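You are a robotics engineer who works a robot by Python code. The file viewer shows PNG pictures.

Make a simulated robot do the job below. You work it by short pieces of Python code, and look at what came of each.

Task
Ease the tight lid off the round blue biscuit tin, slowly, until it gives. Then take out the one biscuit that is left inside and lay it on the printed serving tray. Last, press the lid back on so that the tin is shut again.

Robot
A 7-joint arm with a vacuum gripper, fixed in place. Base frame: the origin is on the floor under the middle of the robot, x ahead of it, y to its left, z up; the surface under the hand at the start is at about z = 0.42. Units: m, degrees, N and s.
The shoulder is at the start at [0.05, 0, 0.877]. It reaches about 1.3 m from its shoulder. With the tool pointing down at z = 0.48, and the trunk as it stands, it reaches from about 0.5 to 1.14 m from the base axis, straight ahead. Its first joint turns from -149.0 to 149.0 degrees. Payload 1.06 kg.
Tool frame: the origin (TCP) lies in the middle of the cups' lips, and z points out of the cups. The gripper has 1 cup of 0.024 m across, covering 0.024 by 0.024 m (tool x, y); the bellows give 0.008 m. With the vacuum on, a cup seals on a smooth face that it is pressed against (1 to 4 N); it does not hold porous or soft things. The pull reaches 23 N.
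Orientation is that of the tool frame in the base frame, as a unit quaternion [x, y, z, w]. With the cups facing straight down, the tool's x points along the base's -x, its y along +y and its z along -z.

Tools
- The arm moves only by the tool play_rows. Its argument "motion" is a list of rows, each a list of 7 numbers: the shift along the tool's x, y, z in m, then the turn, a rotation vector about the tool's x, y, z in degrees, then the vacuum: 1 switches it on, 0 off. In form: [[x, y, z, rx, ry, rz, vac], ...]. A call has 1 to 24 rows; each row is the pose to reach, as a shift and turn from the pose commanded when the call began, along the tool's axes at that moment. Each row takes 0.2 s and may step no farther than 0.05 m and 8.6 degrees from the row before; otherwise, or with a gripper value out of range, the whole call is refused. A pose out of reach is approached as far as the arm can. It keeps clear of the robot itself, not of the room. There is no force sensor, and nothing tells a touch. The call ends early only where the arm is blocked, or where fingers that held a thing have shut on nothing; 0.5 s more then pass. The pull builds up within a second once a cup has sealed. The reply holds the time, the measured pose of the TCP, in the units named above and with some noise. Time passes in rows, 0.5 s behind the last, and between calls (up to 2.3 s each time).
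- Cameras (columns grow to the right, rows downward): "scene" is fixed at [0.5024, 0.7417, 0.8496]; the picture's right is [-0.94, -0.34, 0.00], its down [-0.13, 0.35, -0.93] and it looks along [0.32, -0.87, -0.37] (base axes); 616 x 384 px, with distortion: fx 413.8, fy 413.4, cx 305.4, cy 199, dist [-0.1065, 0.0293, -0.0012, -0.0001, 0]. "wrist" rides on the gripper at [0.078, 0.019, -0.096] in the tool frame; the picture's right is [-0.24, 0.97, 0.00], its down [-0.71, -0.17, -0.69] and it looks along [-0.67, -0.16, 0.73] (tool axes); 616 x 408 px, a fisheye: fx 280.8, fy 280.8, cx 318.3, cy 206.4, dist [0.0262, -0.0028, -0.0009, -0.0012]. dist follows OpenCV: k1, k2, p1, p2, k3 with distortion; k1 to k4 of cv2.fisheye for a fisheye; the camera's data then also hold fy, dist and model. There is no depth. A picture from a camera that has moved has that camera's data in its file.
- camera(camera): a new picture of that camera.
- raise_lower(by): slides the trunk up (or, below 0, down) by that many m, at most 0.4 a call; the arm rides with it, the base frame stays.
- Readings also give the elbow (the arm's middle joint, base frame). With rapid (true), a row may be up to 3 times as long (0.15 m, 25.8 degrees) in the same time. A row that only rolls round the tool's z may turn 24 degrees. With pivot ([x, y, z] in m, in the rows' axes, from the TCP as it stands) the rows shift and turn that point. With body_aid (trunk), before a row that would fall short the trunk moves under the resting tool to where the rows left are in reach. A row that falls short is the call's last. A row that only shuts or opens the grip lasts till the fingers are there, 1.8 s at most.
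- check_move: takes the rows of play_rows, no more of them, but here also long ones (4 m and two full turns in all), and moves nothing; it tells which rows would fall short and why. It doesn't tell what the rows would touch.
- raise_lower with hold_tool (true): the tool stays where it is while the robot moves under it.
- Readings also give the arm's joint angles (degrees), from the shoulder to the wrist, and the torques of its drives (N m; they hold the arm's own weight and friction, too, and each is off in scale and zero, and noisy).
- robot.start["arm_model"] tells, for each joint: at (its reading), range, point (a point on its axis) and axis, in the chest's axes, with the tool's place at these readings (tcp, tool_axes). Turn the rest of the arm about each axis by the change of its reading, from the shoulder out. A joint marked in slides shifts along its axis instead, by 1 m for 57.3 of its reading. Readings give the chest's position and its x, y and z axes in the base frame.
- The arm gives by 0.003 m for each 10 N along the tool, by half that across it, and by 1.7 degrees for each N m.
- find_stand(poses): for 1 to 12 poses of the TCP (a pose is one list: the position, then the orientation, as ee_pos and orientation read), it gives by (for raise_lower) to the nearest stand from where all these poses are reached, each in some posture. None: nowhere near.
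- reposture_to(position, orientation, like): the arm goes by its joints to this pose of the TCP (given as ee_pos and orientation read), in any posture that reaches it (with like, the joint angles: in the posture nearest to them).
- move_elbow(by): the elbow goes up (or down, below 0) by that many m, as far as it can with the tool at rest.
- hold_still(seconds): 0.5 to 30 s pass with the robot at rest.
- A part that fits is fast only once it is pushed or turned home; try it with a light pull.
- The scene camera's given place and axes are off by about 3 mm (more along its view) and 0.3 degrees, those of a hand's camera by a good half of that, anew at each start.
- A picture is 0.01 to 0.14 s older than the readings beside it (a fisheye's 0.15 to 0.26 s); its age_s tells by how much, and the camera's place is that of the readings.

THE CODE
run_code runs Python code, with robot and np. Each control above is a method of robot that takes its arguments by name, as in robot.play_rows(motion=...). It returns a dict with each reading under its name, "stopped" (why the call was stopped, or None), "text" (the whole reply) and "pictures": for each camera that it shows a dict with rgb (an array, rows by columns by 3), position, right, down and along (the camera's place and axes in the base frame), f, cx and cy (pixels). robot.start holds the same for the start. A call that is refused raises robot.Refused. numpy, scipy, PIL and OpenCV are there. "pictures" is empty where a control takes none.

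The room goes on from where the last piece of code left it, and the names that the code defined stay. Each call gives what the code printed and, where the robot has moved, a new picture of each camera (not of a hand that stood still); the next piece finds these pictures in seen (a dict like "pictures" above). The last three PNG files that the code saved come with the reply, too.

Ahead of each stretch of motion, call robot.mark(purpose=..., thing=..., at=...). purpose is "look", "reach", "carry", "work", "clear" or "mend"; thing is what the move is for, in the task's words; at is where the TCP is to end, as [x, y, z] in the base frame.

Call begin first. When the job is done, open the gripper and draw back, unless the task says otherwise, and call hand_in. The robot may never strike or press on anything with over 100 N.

Request:
begin()

```text
The code runs in /workdir/runs/start0.
time_s: 0.0
ee_pos: [0.6739, -0.0017, 0.7773]
orientation: [-0.001, 1.0, 0.0, 0.001]
joint angles: [0.2, 98.6, 4.2, 4.4, 0.0, -98.6, -0.2]
joint torques: [-0.72, 18.04, 4.87, 4.17, -0.21, 0.22, 0.07]
elbow: [0.5754, 0.0006, 0.957]
trunk travel left (down, up): [-0.372, 0.338]
chest position: [-0.0014, 0.0007, 0.8776]
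chest axes: [[1.0, 0.0, 0.0], [0.0, 1.0, 0.0], [0.0, 0.0, 1.0]]
at 0 s; pictures: scene, wrist
```

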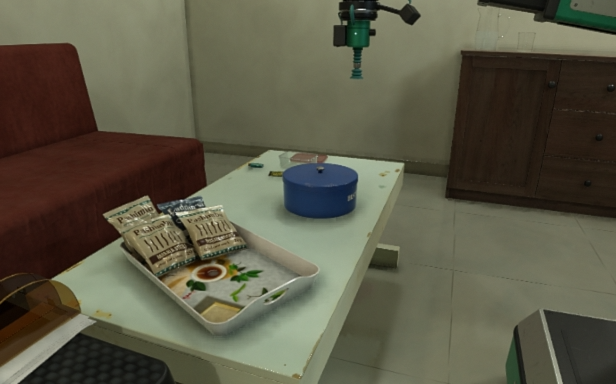

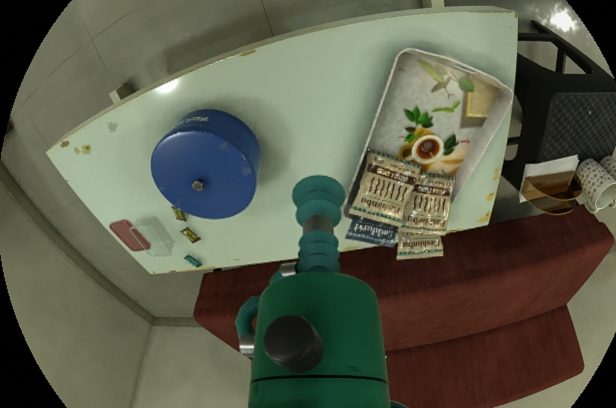

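```python
from PIL import Image
import cv2
print({k:v for k,v in robot.start.items() if k not in('pictures',)})
P=robot.start['pictures']
for k,v in P.items():
    print(k,{a:b for a,b in v.items() if a!='rgb'})
def crop(p,box,s,name):
    im=Image.fromarray(p['rgb']).crop(box); im=im.resize((im.width*s,im.height*s),Image.BICUBIC); im.save(name)
crop(P['scene'],(230,130,410,240),6,'a.png')
crop(P['wrist'],(100,80,300,280),5,'b.png')
crop(P['wrist'],(320,20,540,280),4,'c.png')
```

```text
{'stopped': None, 'text': 'time_s: 0.0\nee_pos: [0.6739, -0.0017, 0.7773]\norientation: [-0.001, 1.0, 0.0, 0.001]\njoint angles: [0.2, 98.6, 4.2, 4.4, 0.0, -98.6, -0.2]\njoint torques: [-0.72, 18.04, 4.87, 4.17, -0.21, 0.22, 0.07]\nelbow: [0.5754, 0.0006, 0.957]\ntrunk travel left (down, up): [-0.372, 0.338]\nchest position: [-0.0014, 0.0007, 0.8776]\nchest axes: [[1.0, 0.0, 0.0], [0.0, 1.0, 0.0], [0.0, 0.0, 1.0]]', 'time_s': 0.0, 'ee_pos': [0.6739, -0.0017, 0.7773], 'orientation': [-0.001, 1.0, 0.0, 0.001], 'joint angles': [0.2, 98.6, 4.2, 4.4, 0.0, -98.6, -0.2], 'joint torques': [-0.72, 18.04, 4.87, 4.17, -0.21, 0.22, 0.07], 'elbow': [0.5754, 0.0006, 0.957], 'trunk travel left (down, up)': [-0.372, 0.338], 'chest position': [-0.0014, 0.0007, 0.8776], 'chest axes': [[1.0, 0.0, 0.0], [0.0, 1.0, 0.0], [0.0, 0.0, 1.0]], 'arm_model': {'at': [0.16, 98.59, 4.2, 4.44, 0.0, -98.59, -0.16], 'range': [[-147.0, 147.0], [38.0, 138.0], [0.0, 18.0], [0.0, 18.0], [-164.0, 164.0], [-115.0, 115.0], [-172.0, 172.0]], 'point': [[0.05, 0.0, -0.1299], [0.05, 0.0, 0.0001], [0.4784, -0.0013, 0.0648], [0.5748, -0.0015, 0.0794], [0.5748, -0.0015, 0.0794], [0.6737, -0.0018, 0.0943], [0.6737, -0.0018, 0.0293]], 'axis': [[0.0, 0.0, -1.0], [-0.0028, -1.0, 0.0], [0.9888, -0.0028, 0.1494], [0.9888, -0.0028, 0.1494],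 [0.9888, -0.0028, 0.1494], [-0.0028, -1.0, 0.0], [0.0, 0.0, -1.0]], 'slides': [False, False, True, True, False, False, False], 'tcp': [0.6737, -0.0018, -0.0987], 'tool_axes': [[-1.0, 0.0, 0.0], [0.0, 1.0, 0.0], [0.0, 0.0, -1.0]]}}
scene {'position': array([0.5024, 0.7417, 0.8496]), 'right': array([-0.9403, -0.3403,  0.    ]), 'down': array([-0.1255,  0.3469, -0.9295]), 'along': array([ 0.3163, -0.874 , -0.3689]), 'f': 413.8, 'cx': 305.4, 'cy': 199.0, 'fy': 413.4, 'dist': array([-1.065e-01,  2.930e-02, -1.200e-03, -1.000e-04,  0.000e+00]), 'model': 'radial', 'age_s': 0.041}
wrist {'position': array([0.5959, 0.0159, 0.8743]), 'right': array([ 0.2358,  0.9717, -0.0012]), 'down': array([ 0.7067, -0.1706,  0.6866]), 'along': array([ 0.6671, -0.1629, -0.727 ]), 'f': 280.8, 'cx': 318.3, 'cy': 206.4, 'fy': 280.8, 'dist': array([ 0.0262, -0.0028, -0.0009, -0.0012]), 'model': 'fisheye', 'age_s': 0.194}
at 0 s; pictures: a.png, b.png, c.png
```

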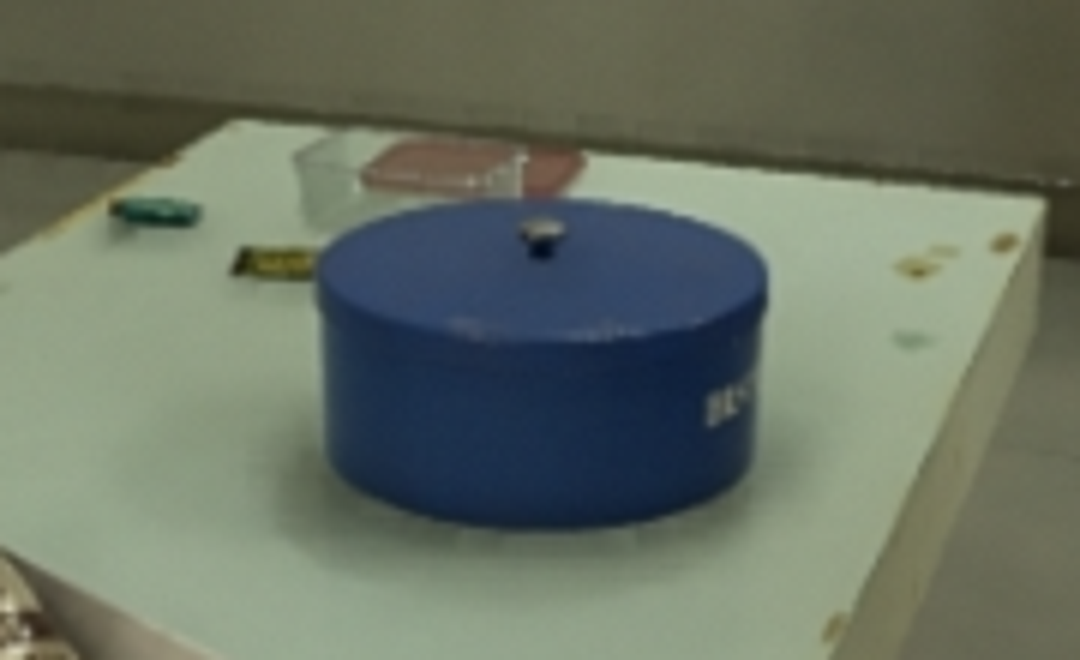

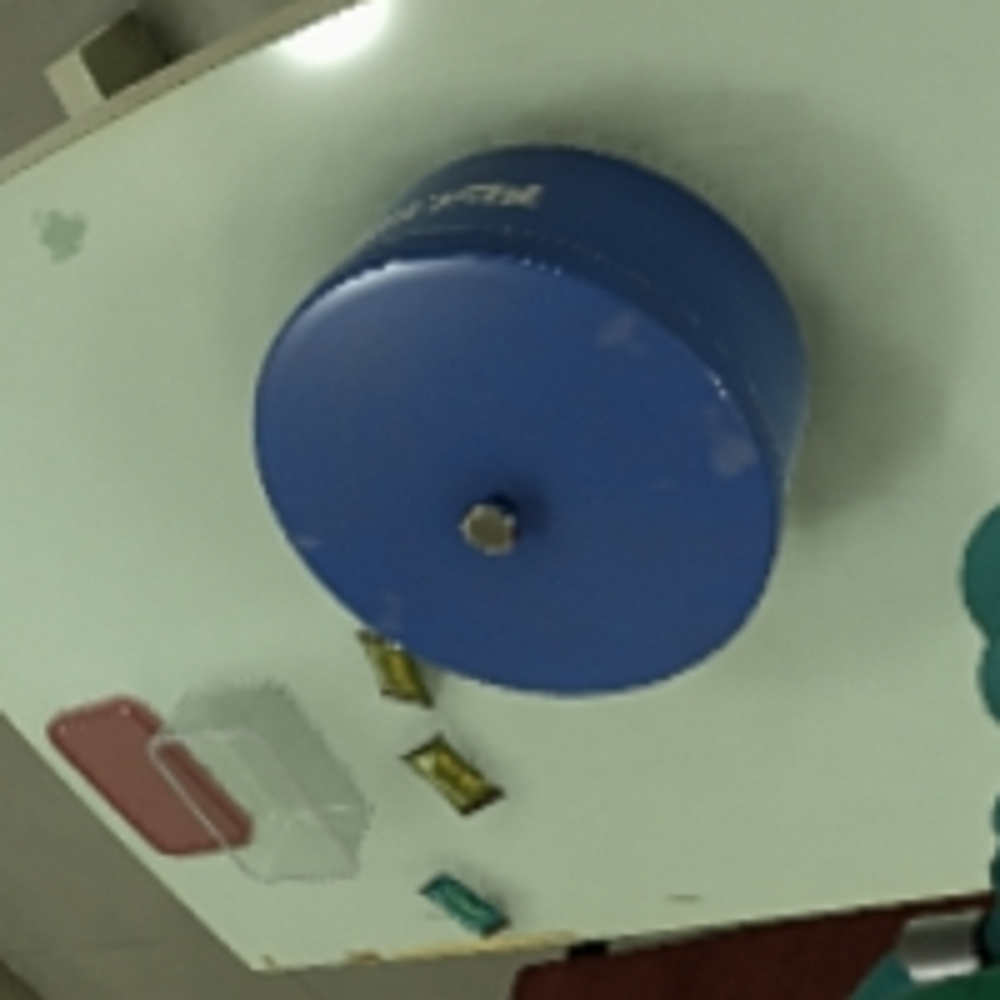

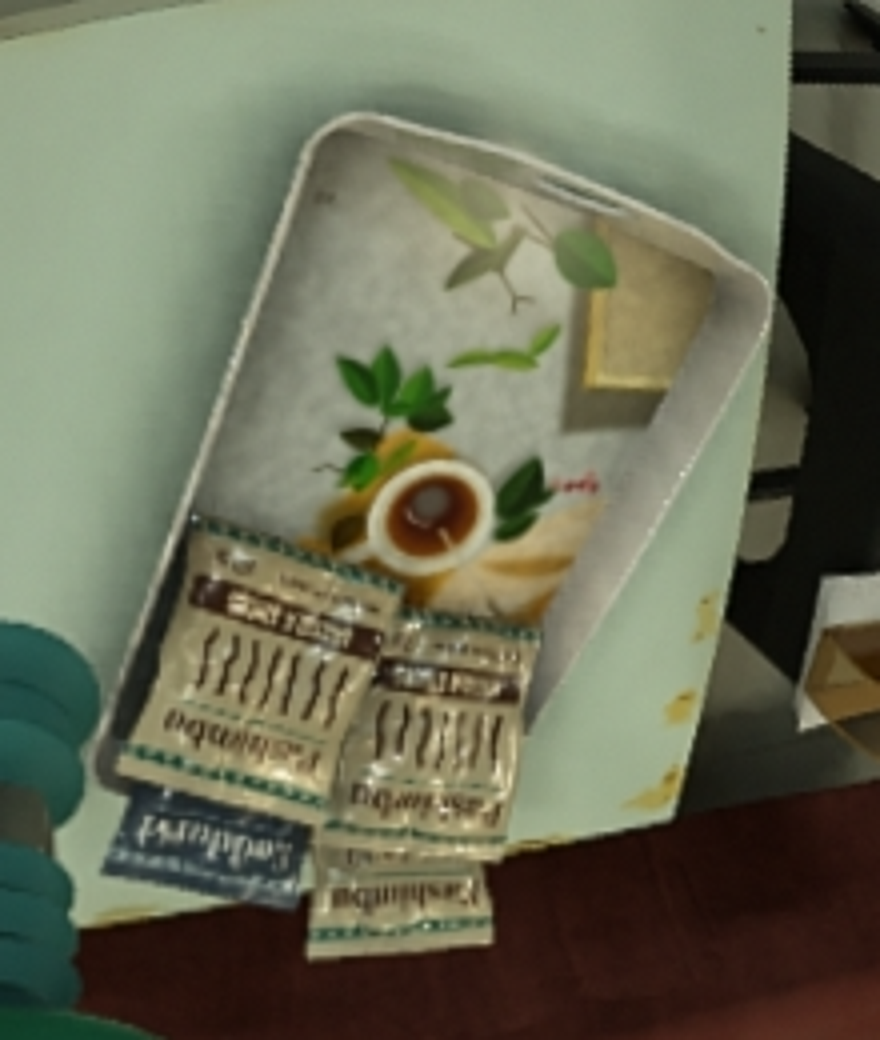

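```python
from scipy.optimize import least_squares
from scipy.spatial.transform import Rotation as Rot
def camR(p): return np.array([p['right'],p['down'],p['along']])
def K(p): return np.array([[p['f'],0,p['cx']],[0,p['fy'],p['cy']],[0,0,1.]])
def proj(p,X):
    X=np.atleast_2d(np.array(X,float)); Xc=(X-p['position'])@camR(p).T
    if p['model']=='fisheye':
        r=np.hypot(Xc[:,0],Xc[:,1]); th=np.arctan2(r,Xc[:,2]); k=p['dist']
        td=th*(1+k[0]*th**2+k[1]*th**4+k[2]*th**6+k[3]*th**8)
        return np.c_[p['f']*td*Xc[:,0]/r+p['cx'],p['fy']*td*Xc[:,1]/r+p['cy']]
    return cv2.projectPoints(Xc.reshape(-1,1,3),np.zeros(3),np.zeros(3),K(p),np.array(p['dist']))[0].reshape(-1,2)
def ray(p,uv):
    uv=np.array(uv,float).reshape(-1,1,2)
    if p['model']=='fisheye': n=cv2.fisheye.undistortPoints(uv,K(p),np.array(p['dist']))
    else: n=cv2.undistortPoints(uv,K(p),np.array(p['dist']))
    n=n.reshape(-1,2); d=np.c_[n,np.ones(len(n))]@camR(p)
    return d/np.linalg.norm(d,axis=1,keepdims=True)
def onz(p,uv,z):
    d=ray(p,uv); return p['position']+d*((z-p['position'][2])/d[:,2])[:,None]
def tri(obs):
    A=np.zeros((3,3));b=np.zeros(3)
    for p,uv in obs:
        d=ray(p,uv)[0];M=np.eye(3)-np.outer(d,d);A+=M;b+=M@p['position']
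    X=np.linalg.solve(A,b)
    return X,[np.round(proj(p,X)[0]-uv,2) for p,uv in obs]
def un(box,s,x,y): return np.array([box[0]+(x+.5)/s-.5,box[1]+(y+.5)/s-.5])
np.set_printoptions(precision=4,suppress=True)
S0,W0=P['scene'],P['wrist']
A_=lambda x,y:un((230,130),6,x,y);B_=lambda x,y:un((100,80),5,x,y);C_=lambda x,y:un((320,20),4,x,y)
print('knob',tri([(S0,A_(542,228)),(W0,B_(488,530))]))
print('stain',tri([(S0,A_(912,340)),(W0,B_(60,235))]))
print('corner',tri([(S0,A_(232,119)),(W0,B_(252,968))]))
print('corner',tri([(S0,A_(1046,199)),(W0,np.array([47,152]))]))
print('teacup',tri([(S0,np.array([209,272])),(W0,C_(431,515))]))
ws=[B_(*q) for q in [(254,420),(280,520),(340,605),(460,678),(570,695),(680,680),(755,620),(780,520),(760,440),(720,385),(640,310),(550,268),(460,254),(360,272),(290,325)]]
ss=[A_(*q) for q in [(316,270),(350,232),(430,205),(540,197),(650,207),(730,234),(769,275),(730,315),(640,338),(540,342),(440,333),(350,305)]]
for z in (0.49,0.50,0.51,0.52):
    for p,q in((W0,ws),(S0,ss)):
        X=onz(p,q,z)
        r=least_squares(lambda c:np.hypot(X[:,0]-c[0],X[:,1]-c[1])-c[2],[.8,-.2,.09])
        print(z,r.x,np.std(r.fun))
```

```text
knob (array([ 0.8208, -0.25  ,  0.5254]), [array([-0.02, -0.01]), array([-0.01, -0.02])])
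stain (array([ 0.6876, -0.4479,  0.4226]), [array([-0.45, -0.07]), array([-0.31, -0.51])])
corner (array([ 1.1925, -0.7325,  0.4188]), [array([0.65, 0.65]), array([0.31, 1.  ])])
corner (array([ 0.6563, -0.7099,  0.427 ]), [array([-1.06, -0.03]), array([-0.83, -1.03])])
teacup (array([0.9112, 0.1584, 0.4227]), [array([0.73, 0.55]), array([0.22, 0.89])])
0.49 [ 0.834  -0.2628  0.103 ] 0.0008436562711683445
0.49 [ 0.8378 -0.3053  0.1064] 0.0017862625454118336
0.5 [ 0.8278 -0.2555  0.1004] 0.0008217032066050135
0.5 [ 0.8284 -0.2762  0.1034] 0.001736588948487104
0.51 [ 0.8216 -0.2483  0.0977] 0.0007997501420416984
0.51 [ 0.8191 -0.2471  0.1004] 0.0016869153515626178
0.52 [ 0.8154 -0.241   0.095 ] 0.0007777970774783683
0.52 [ 0.8098 -0.218   0.0975] 0.0016372417546377657
at 0 s; pictures: none, as the robot has not moved
```

```python
def ortho(p,z,xr,yr,res=0.001,grid=0.1):
    xs=np.arange(xr[1],xr[0],-res); ys=np.arange(yr[1],yr[0],-res)
    XX,YY=np.meshgrid(xs,ys,indexing='ij')
    uv=proj(p,np.c_[XX.ravel(),YY.ravel(),np.full(XX.size,z)]).reshape(*XX.shape,2).astype(np.float32)
    im=cv2.remap(p['rgb'],uv[...,0],uv[...,1],cv2.INTER_CUBIC)
    if grid:
        for x in np.arange(np.ceil(xr[0]/grid)*grid,xr[1],grid):
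            r=int(round((xr[1]-x)/res)); cv2.line(im,(0,r),(im.shape[1],r),(255,255,0),1); cv2.putText(im,'%.2f'%x,(2,r-2),0,.45,(255,0,0),1)
        for y in np.arange(np.ceil(yr[0]/grid)*grid,yr[1],grid):
            c=int(round((yr[1]-y)/res)); cv2.line(im,(c,0),(c,im.shape[0]),(255,255,0),1); cv2.putText(im,'%.2f'%y,(c+2,12),0,.45,(255,0,0),1)
    return im
Image.fromarray(ortho(W0,0.421,(0.5,1.25),(-0.8,0.45))).save('a.png')
def circ(c,r,z,n=120):
    t=np.linspace(0,2*np.pi,n); return np.c_[c[0]+r*np.cos(t),c[1]+r*np.sin(t),np.full(n,z)]
def overlay(p,box,s,curves,name,gain=1.0):
    im=Image.fromarray(np.clip(p['rgb']*float(gain),0,255).astype(np.uint8)).crop(box); im=np.array(im.resize((im.width*s,im.height*s),Image.BICUBIC))
    cols=[(255,0,0),(255,255,0),(0,255,0),(255,0,255),(0,255,255),(255,128,0)]
    for i,c in enumerate(curves):
        uv=(proj(p,c)-np.array(box[:2])+.5)*s-.5
        for u in uv: cv2.circle(im,(int(round(u[0])),int(round(u[1]))),1,cols[i%6],-1)
    Image.fromarray(im).save(name)
c0=[0.8215,-0.2495]
cur=[circ(c0,.0985,.509),circ(c0,.0985,.495),circ(c0,.097,.421),circ(c0,.009,.5254,20),[[*c0,.51]]]
overlay(S0,(270,150,370,230),10,cur,'b.png',1.6)
overlay(W0,(140,95,275,230),8,cur,'c.png',1.5)
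```

```text
at 0 s; pictures: a.png, b.png, c.png
```

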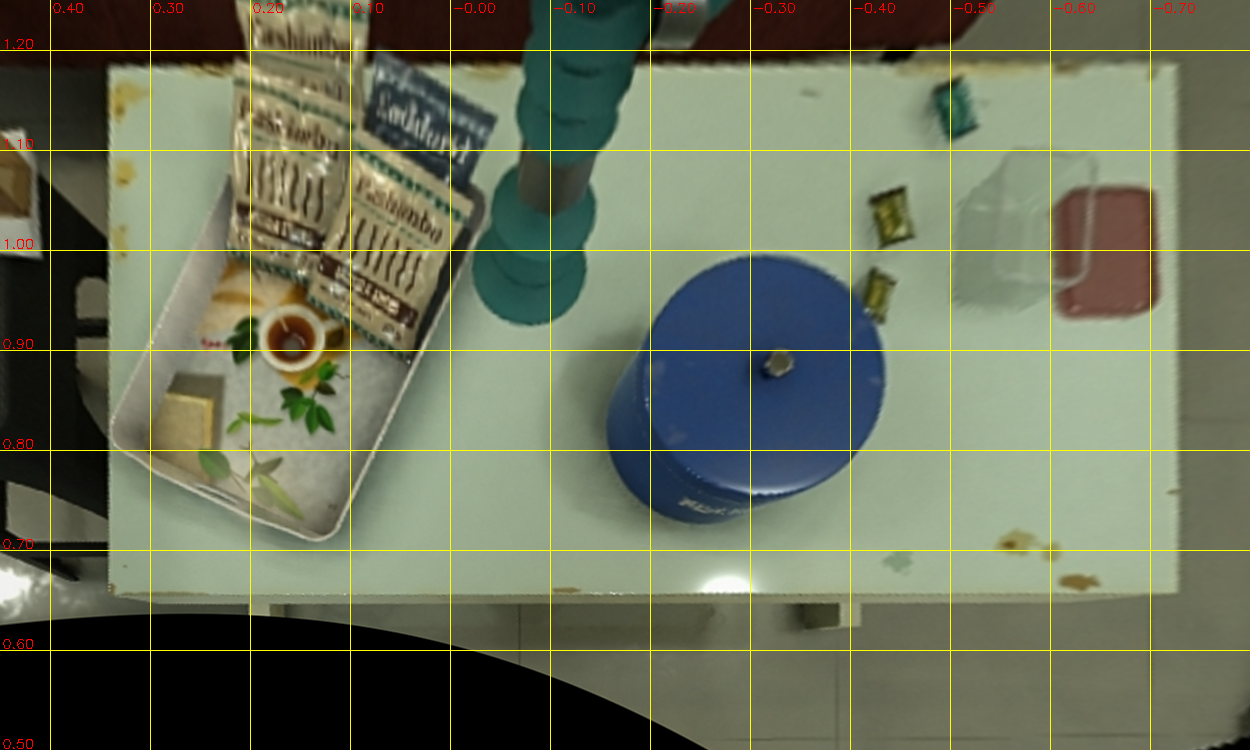

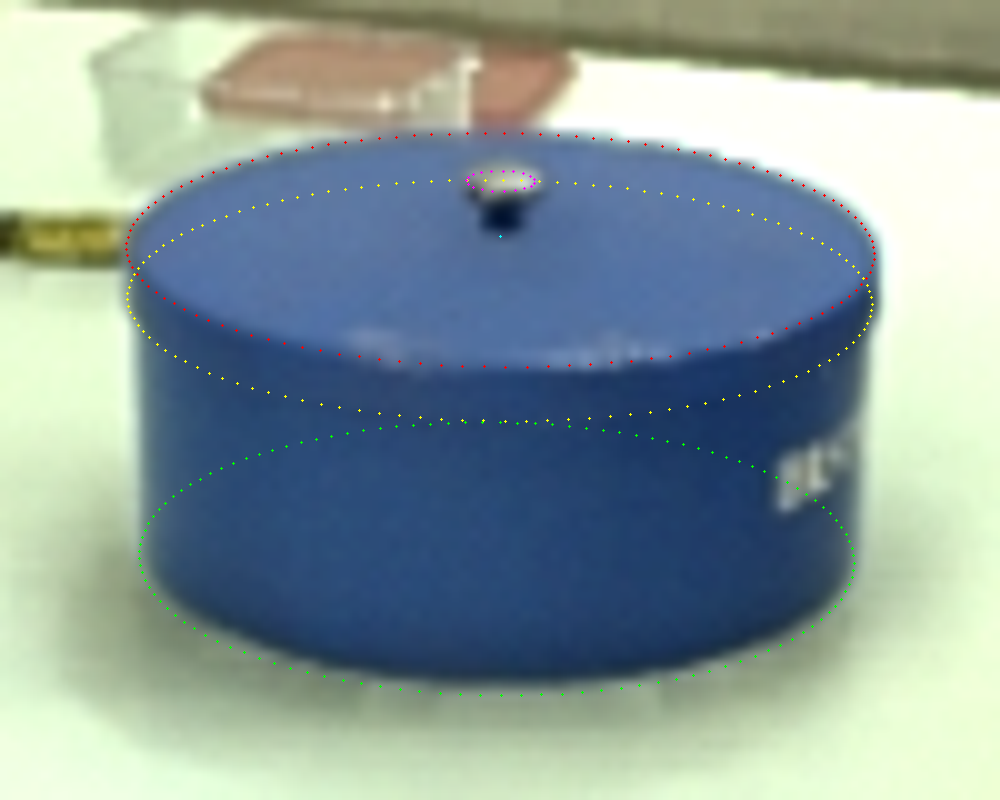

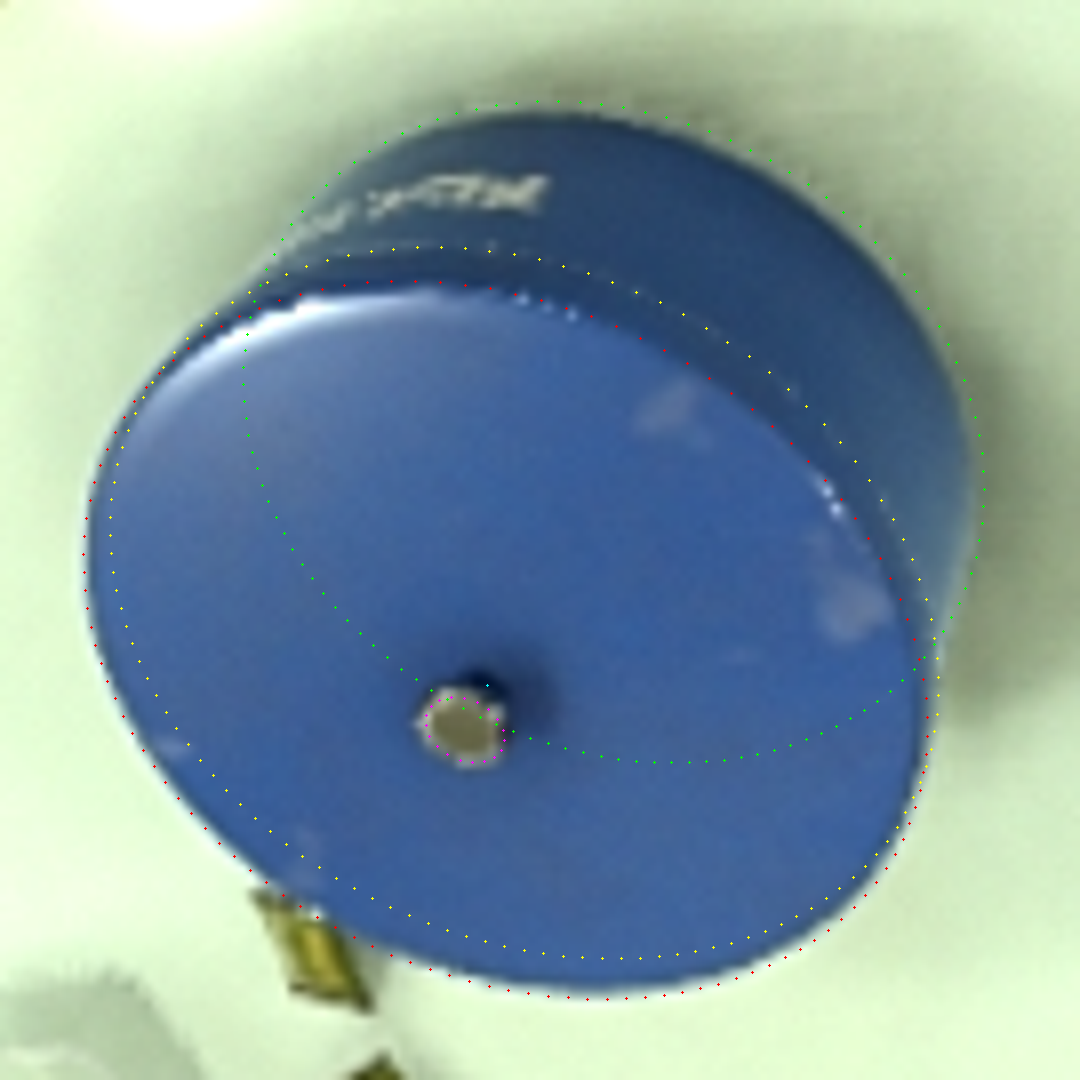

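```python
def avgpic(cam,n=4):
    rs=[robot.camera(camera=cam) for _ in range(n)]
    ps=[r['pictures'][cam] for r in rs]
    p=dict(ps[-1]); p['rgb']=np.mean([q['rgb'].astype(float) for q in ps],0).round().astype(np.uint8)
    for k in('position','right','down','along'): p[k]=np.mean([q[k] for q in ps],0)
    p['rs']=[{k:v for k,v in r.items() if k!='pictures'} for r in rs]
    return p
S0=avgpic('scene',5);W0=avgpic('wrist',5)
print(W0['rs'][0]); print(W0['position'])
for r in S0['rs']+W0['rs']: print(r.get('ee_pos'),r.get('orientation'),r.get('joint torques'))
Rdown=Rot.from_quat([0,1,0,0])
cmd={'p':np.array([0.6737,-0.0018,0.778]),'R':Rdown}
def rows_for(poses,vac):
    out=[]
    for i,(p,R) in enumerate(poses):
        v=vac[i] if hasattr(vac,'__len__') else vac
        out.append([*map(float,cmd['R'].inv().apply(np.array(p)-cmd['p'])),*map(float,(cmd['R'].inv()*R).as_rotvec(degrees=True)),int(v)])
    return out
def play(poses,vac):
    r=robot.play_rows(motion=rows_for(poses,vac))
    cmd['p']=np.array(poses[-1][0],float);cmd['R']=poses[-1][1]
    print('cmd',cmd['p'],'ee',r['ee_pos'],r['orientation'],'tq',r['joint torques'],'stopped',r['stopped'],'t',r['time_s'])
    return r
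def path(ctrl,n,R1=None,ease=True):
    # Bezier from the commanded pose through control points, eased along its length
    from scipy.special import comb
    C=np.array([cmd['p']]+[np.array(c,float) for c in ctrl]);m=len(C)-1
    t=np.linspace(0,1,400);B=sum(comb(m,i)*(t**i*(1-t)**(m-i))[:,None]*C[i] for i in range(m+1))
    L=np.r_[0,np.cumsum(np.linalg.norm(np.diff(B,axis=0),axis=1))]+np.arange(400)*1e-12
    u=np.arange(1,n+1)/n; s=(1-np.cos(np.pi*u))/2 if ease else u
    R0=cmd['R'];dr=(R0.inv()*(R1 if R1 is not None else R0)).as_rotvec()
    return [(np.array([np.interp(si*L[-1],L,B[:,k]) for k in range(3)]),R0*Rot.from_rotvec(dr*si)) for si in s]
ps=path([[0.793,-0.25,0.72],[0.793,-0.25,0.565]],14)
print(robot.check_move(motion=rows_for(ps,0))['text'])
print(robot.find_stand(poses=[[0.793,-0.25,0.5,0,1,0,0],[0.76,-0.49,0.43,0,1,0,0],[0.82,-0.25,0.425,0,1,0,0],[0.81,0.17,0.425,0,1,0,0]]))
```

```text
{'stopped': None, 'text': 'taken', 'taken': ''}
[0.5959 0.0159 0.8743]
None None None
None None None
None None None
None None None
None None None
None None None
None None None
None None None
None None None
None None None
every row is in reach
{'stopped': None, 'text': 'by: -0.1', 'by': -0.1, 'pictures': {}}
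at 0 s; pictures: scene, wrist
```

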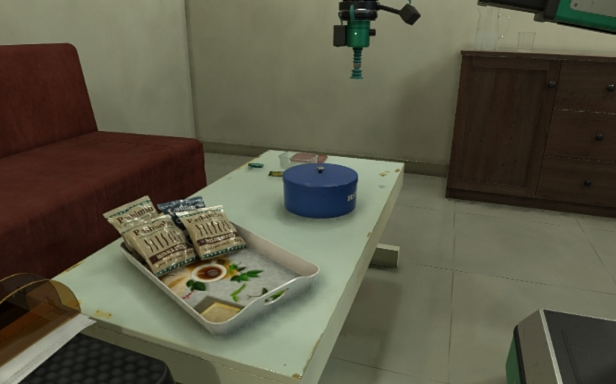

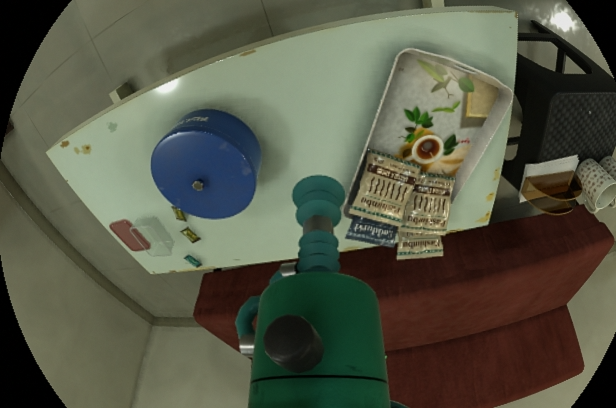

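```python
for q in [[0.793,-0.25,0.5],[0.76,-0.49,0.43],[0.76,-0.49,0.55],[0.82,-0.25,0.42],[0.75,-0.25,0.42],[0.89,-0.25,0.42],[0.81,0.17,0.42]]:
    print(q,robot.check_move(motion=rows_for([(q,Rdown)],0))['text'],robot.find_stand(poses=[q+[0,1,0,0]])['text'])
crop(S0,(310,0,440,100),8,'a.png')
print(proj(S0,cmd['p']),proj(S0,W0['position']))
```

```text
[0.793, -0.25, 0.5] every row is in reach by: 0.0
[0.76, -0.49, 0.43] every row is in reach by: -0.1
[0.76, -0.49, 0.55] every row is in reach by: 0.0
[0.82, -0.25, 0.42] every row is in reach by: 0.0
[0.75, -0.25, 0.42] every row is in reach by: 0.0
[0.89, -0.25, 0.42] every row is in reach by: -0.2
[0.81, 0.17, 0.42] every row is in reach by: 0.0
[[356.9738  79.648 ]] [[403.5176  22.3276]]
at 0 s; pictures: scene, wrist, a.png
```

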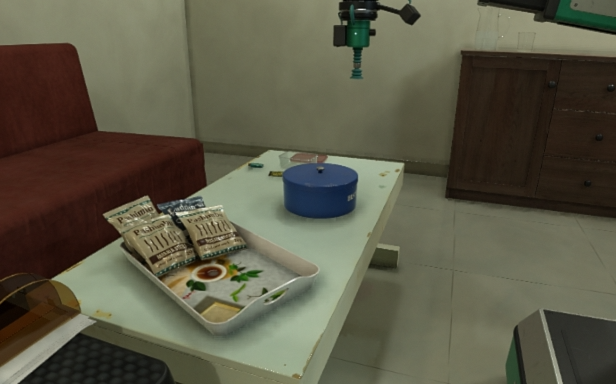

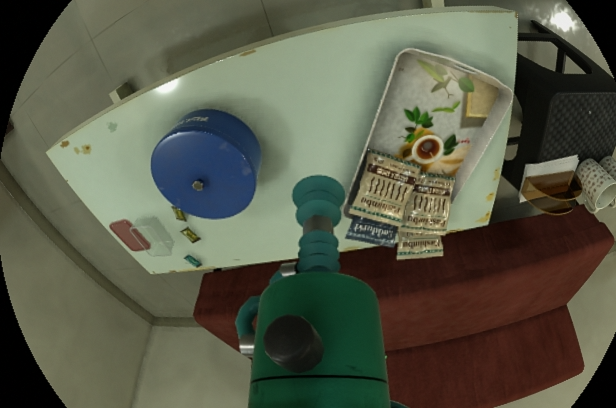

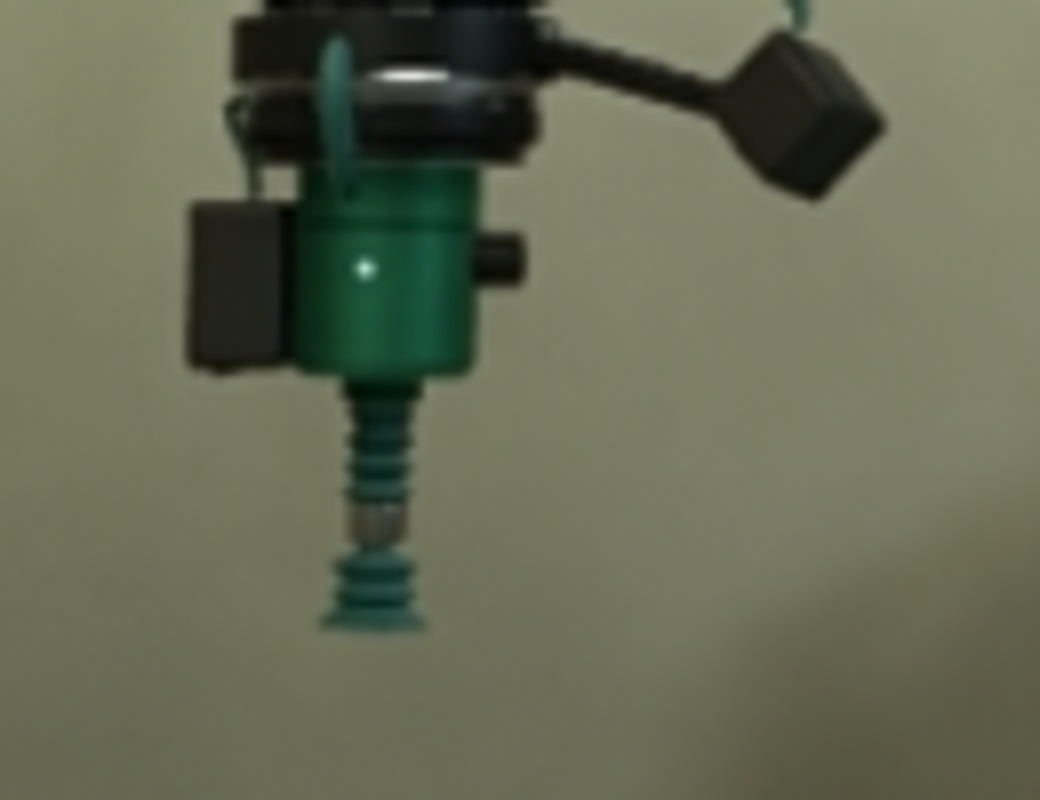

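```python
robot.mark(purpose="reach",thing="lid of the round blue biscuit tin",at=[0.793,-0.25,0.507])
r=play(ps,0); print(r['text'])
S1=avgpic('scene');W1=avgpic('wrist')
cur=[circ(c0,.0985,.509),circ(c0,.0985,.495),circ(c0,.097,.421),circ(c0,.01,.5254,20),circ([.793,-.25],.012,.511,30)]
overlay(W1,(120,0,520,300),3,cur,'a.png',1.3)
overlay(S1,(270,110,370,230),9,cur+[circ(cmd['p'],.012,cmd['p'][2],20)],'b.png',1.5)
```

```text
cmd [ 0.793 -0.25   0.565] ee [0.7924, -0.2494, 0.5649] [-0.001, 1.0, 0.0, 0.001] tq [-0.71, 23.0, -5.99, -3.82, -0.19, 0.28, 0.05] stopped None t 3.2
time_s: 3.2
ee_pos: [0.7924, -0.2494, 0.5649]
orientation: [-0.001, 1.0, 0.0, 0.001]
joint angles: [18.6, 81.4, 8.8, 9.1, 0.0, -81.4, -18.6]
joint torques: [-0.71, 23.0, -5.99, -3.82, -0.19, 0.28, 0.05]
elbow: [0.7019, -0.2196, 0.7716]
joints allow a turn about the tool's z of: [190.0, -150.0]
trunk travel left (down, up): [-0.372, 0.338]
chest position: [-0.0014, 0.0007, 0.8776]
chest axes: [[1.0, 0.0, 0.0], [0.0, 1.0, 0.0], [0.0, 0.0, 1.0]]
at 3 s; pictures: scene, wrist, a.png, b.png
```

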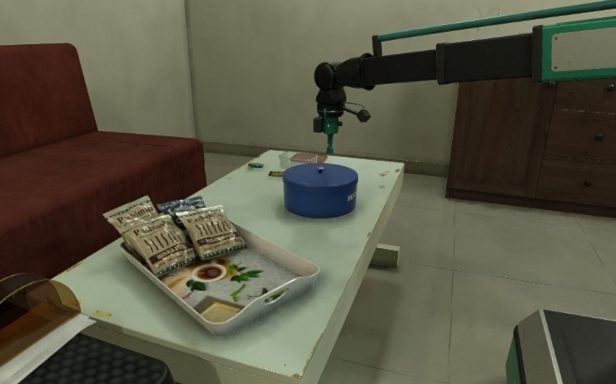

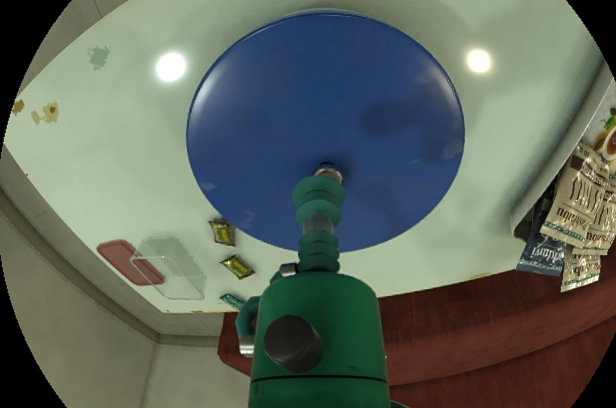

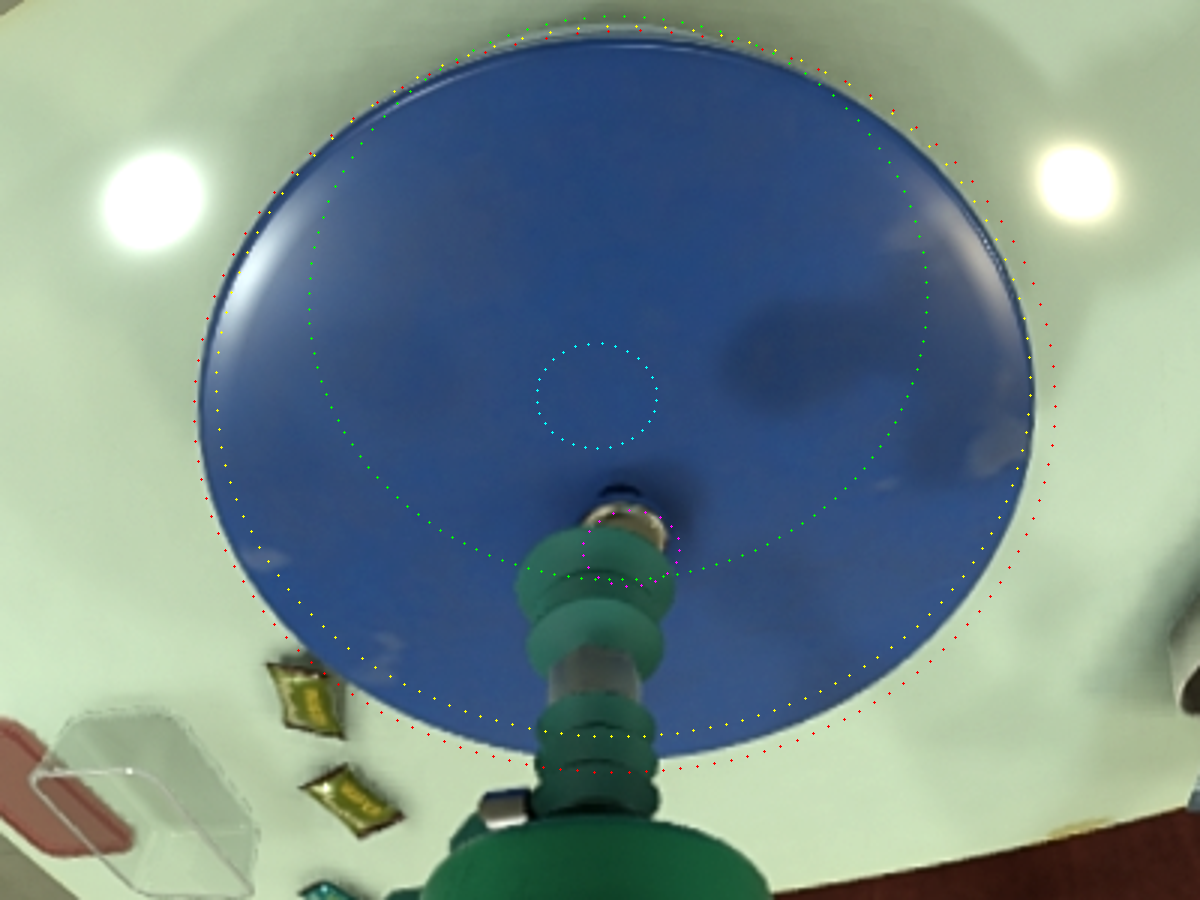

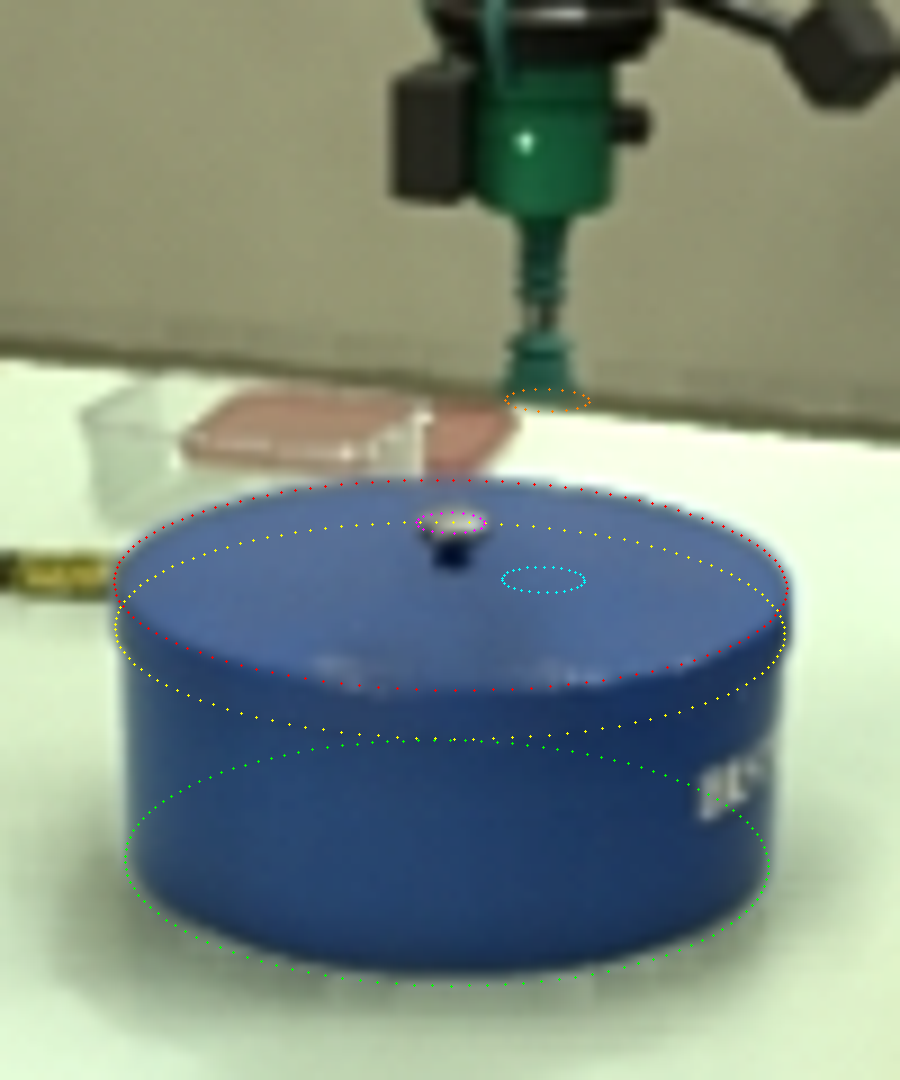

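```python
from scipy.ndimage import map_coordinates,gaussian_filter1d
def edges(p,X,w=8,chan=(0,1,0),sign=1,thr=6):
    uv=proj(p,X); t=np.gradient(uv,axis=0); n=np.c_[t[:,1],-t[:,0]]; n/=np.linalg.norm(n,axis=1,keepdims=True)
    if np.mean(np.sum(n*(uv-uv.mean(0)),1))<0:n=-n
    g=p['rgb'].astype(float)@np.array(chan,float); s=np.arange(-w,w+.01,.1); out=[]
    for u,nn in zip(uv,n):
        q=u+s[:,None]*nn
        if q[:,0].min()<0 or q[:,1].min()<0 or q[:,0].max()>g.shape[1]-1 or q[:,1].max()>g.shape[0]-1: continue
        v=map_coordinates(g,[q[:,1],q[:,0]],order=1); d=sign*gaussian_filter1d(v,7,order=1)*10
        i=np.argmax(d)
        if d[i]>thr and 3<i<len(s)-4: out.append(q[i])
    return np.array(out)
def arc(c,r,z,a0,a1,n=60):
    t=np.radians(np.linspace(a0,a1,n)); return np.c_[c[0]+r*np.cos(t),c[1]+r*np.sin(t),np.full(n,z)]
eW1=edges(W1,circ(c0,.0985,.503),6); eW1=eW1[~((abs(eW1[:,0]-319)<30)&(eW1[:,1]>170))]
eW0=edges(W0,arc(c0,.0985,.508,-115,20),3)
eS=edges(S0,arc(c0,.0985,.509,-165,-115,20),3)
def showpts(p,box,s,pts,name,gain=1.):
    im=Image.fromarray(np.clip(p['rgb']*float(gain),0,255).astype(np.uint8)).crop(box); im=np.array(im.resize((im.width*s,im.height*s),Image.BICUBIC))
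    for u in (np.array(pts)-np.array(box[:2])+.5)*s-.5: cv2.circle(im,(int(round(u[0])),int(round(u[1]))),1,(255,0,0),-1)
    Image.fromarray(im).save(name)
def fitc(p,q,z):
    X=onz(p,q,z); r=least_squares(lambda c:np.hypot(X[:,0]-c[0],X[:,1]-c[1])-c[2],[*X.mean(0)[:2],.09],loss='soft_l1',f_scale=.0003); return r.x,np.std(r.fun)
for z in(.498,.502,.506,.51): print(z,fitc(W1,eW1,z),fitc(W0,eW0,z))
overlay(W1,(280,150,360,250),10,[circ(r['ee_pos'],.012,r['ee_pos'][2],60)],'a.png',1.5)
a=ortho(W0,.421,(.62,1.2),(-.76,-.36),.0007,0);b=ortho(W1,.421,(.62,1.2),(-.76,-.36),.0007,0)
Image.fromarray(np.hstack([a,b])).save('b.png')
```

```text
0.498 (array([ 0.8262, -0.2526,  0.1018]), np.float64(0.00019217450617305408)) (array([ 0.8275, -0.2581,  0.1002]), np.float64(0.0012713315171063578))
0.502 (array([ 0.8235, -0.252 ,  0.0993]), np.float64(0.00018747361409543242)) (array([ 0.825 , -0.2551,  0.0991]), np.float64(0.001257832363176132))
0.506 (array([ 0.8208, -0.2515,  0.0968]), np.float64(0.0001827725379310014)) (array([ 0.8226, -0.2522,  0.098 ]), np.float64(0.0012443330314954673))
0.51 (array([ 0.8181, -0.251 ,  0.0943]), np.float64(0.0001780713018528162)) (array([ 0.8201, -0.2493,  0.097 ]), np.float64(0.0012308337703821753))
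at 3 s; pictures: a.png, b.png
```

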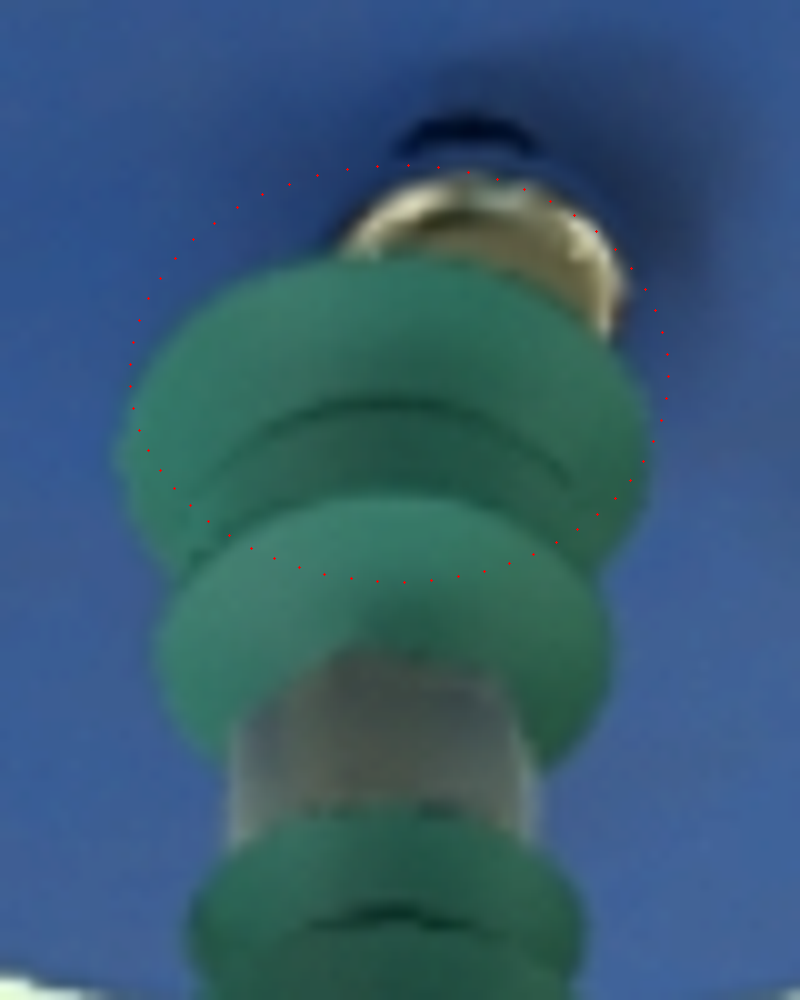

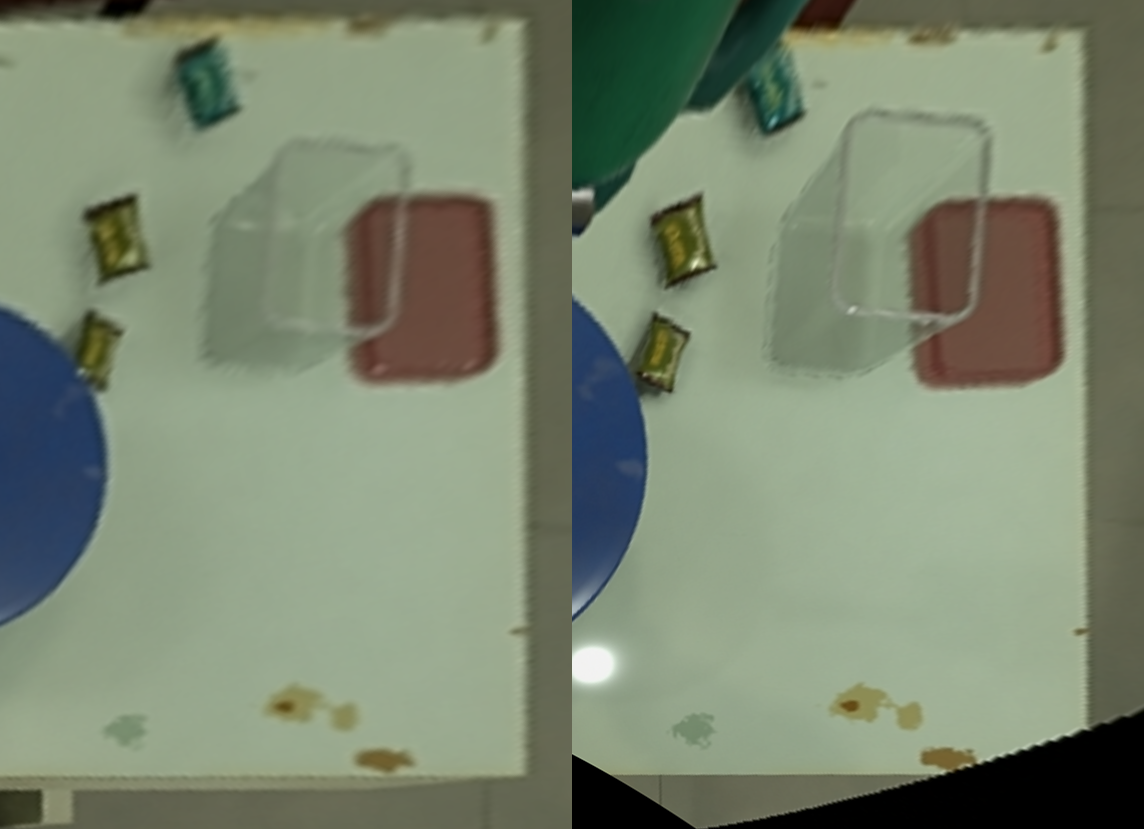

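```python
def corr(p,d):
    q=dict(p); R=camR(p); q['position']=p['position']+d[:3]@R
    R2=Rot.from_rotvec(d[3:]).as_matrix()@R; q['right'],q['down'],q['along']=R2; return q
def o2uv(p,x,y): return proj(p,[1.2-y*.0007,-.36-x*.0007,.421])[0]
# table features: W0, W1, scene
feat=[((126,729),(694-572,728),A_(912,340)),((284,706),(850-572,706),A_(922,267)),((344,716),(909-572,716),A_(942,251)),((385,760),(948-572,759),A_(1004,243)),((519,631),(1081-572,632),None),((366,25),(934-572,36),None),((487,35),(1049-572,46),None),((249,75),(819-572,84),None)]
F=[(o2uv(W0,*a),o2uv(W1,*b),s) for a,b,s in feat]
ee1=np.array(r['ee_pos']);ee0=np.array(robot.start['ee_pos'])
lip=edges(W1,arc(ee1+[.0025,-.001,0],.012,ee1[2]+.003,90,260,30),4,chan=(0,-1,1),thr=3)
lip=lip[(lip[:,0]<312)|(lip[:,0]>342)]
eS=edges(S0,arc(c0,.0985,.509,-150,5,50),3,chan=(1,.5,0))
eSs=[edges(S0,np.c_[np.full(6,c0[0]+.0985*np.cos(a)),np.full(6,c0[1]+.0985*np.sin(a)),np.linspace(.497,.506,6)],3,sign=sg) for a in np.radians([23,192.5]) for sg in(1,-1)]
print([len(e) for e in eSs])
eW0=edges(W0,arc(c0,.0985,.508,-110,15),3)
eW1f=eW1
tS=[(ee0,np.array([356.2,78.1])),(ee1,un((270,110),9,540,395))]
def res(x):
    dw,ds,c,lz,zt=x[:6],x[6:12],x[12:16],x[16],x[17]; pts=x[18:].reshape(-1,2)
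    w0,w1,s=corr(W0,dw),corr(W1,dw),corr(S0,ds)
    o=[dw[:3]/.002,dw[3:]/np.radians(.2),ds[:3]/[.003,.003,.006],ds[3:]/np.radians(.3),[lz/.001]]
    for (a,b,sc),q in zip(F,pts):
        X=[*q,zt]; o+=[(proj(w0,X)[0]-a)/.4,(proj(w1,X)[0]-b)/.5]
        if sc is not None:o.append((proj(s,X)[0]-sc)/.4)
    for p,e,sg in((w0,eW0,.0015),(w1,eW1f,.001),(s,eS,.008)):
        X=onz(p,e,c[3]); o.append((np.hypot(X[:,0]-c[0],X[:,1]-c[1])-c[2])/sg)
    X=onz(w1,lip,ee1[2]+lz); o.append((np.hypot(X[:,0]-ee1[0],X[:,1]-ee1[1])-.012)/.0004)
    for e,u in tS:o.append((proj(s,e+[0,0,lz])[0]-u)/.4)
    return np.concatenate(o)
x0=np.r_[np.zeros(12),.821,-.251,.098,.505,0,.421,np.array([onz(W0,f[0],.421)[0,:2] for f in F]).ravel()]
sol=least_squares(res,x0,x_scale=.001,loss='soft_l1'); x=sol.x
sd=np.sqrt(np.diag(np.linalg.inv(sol.jac.T@sol.jac)))
print('dw',x[:3],np.degrees(x[3:6]),'ds',x[6:9],np.degrees(x[9:12]));print('lid',x[12:16],sd[12:16],'lz',x[16],'table',x[17],sd[17],sol.cost)
print(np.round(sol.fun[:55],1),np.round(sol.fun[-20:],1))
dw,ds=x[:6].copy(),x[6:12].copy()
print('knob top',tri([(corr(S0,ds),A_(542,228)),(corr(W0,dw),B_(488,530))]))
c1=x[12:14].copy()
cur=[circ(c1,x[14],x[15]),circ(c1,x[14],x[15]-.014),circ(c1,x[14]-.002,x[17]),circ(c1,.005,x[15]+.003,20)]
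overlay(corr(S0,ds),(270,150,370,230),10,cur,'a.png',1.6)
overlay(corr(W0,dw),(140,95,275,230),8,cur,'b.png',1.5)
overlay(corr(W1,dw),(290,140,370,200),10,cur,'c.png',1.5)
```

```text
[5, 0, 6, 2]
dw [ 0.0004 -0.0027 -0.0029] [-0.2412 -0.1056 -0.1833] ds [ 0.0002 -0.0014  0.0002] [ 0.3591 -0.074  -0.1066]
lid [ 0.8175 -0.2496  0.0978  0.504 ] [0.001  0.0003 0.0007 0.0016] lz -0.0001510438369156173 table 0.4142201365565035 0.0022010453728090323 27.654360162585956
[ 0.2 -1.4 -1.5 -1.2 -0.5 -0.9  0.1 -0.5  0.   1.2 -0.2 -0.4 -0.2  0.6
 -0.4 -0.6  0.1 -0.7  0.6 -0.  -0.5 -0.6  0.1 -1.7  2.1  0.3 -0.4 -0.1
  0.4  0.3  0.1  0.8 -0.5 -0.3  0.4  0.3 -0.2  0.4 -0.3 -0.4  0.2 -1.
 -0.4  0.6  0.6  0.1 -0.5 -0.1  0.6 -0.9 -0.2  0.6  0.3  0.3  0.1] [ 0.2  0.1 -0.1 -0.1 -0.   0.  -0.  -0.1 -0.1 -0.1  0.  -0.  -0.1  0.7
  0.7  0.2 -0.3 -0.1  0.7 -3.5]
knob top (array([ 0.8188, -0.2508,  0.5194]), [array([0.11, 0.06]), array([0.08, 0.19])])
at 3 s; pictures: a.png, b.png, c.png
```

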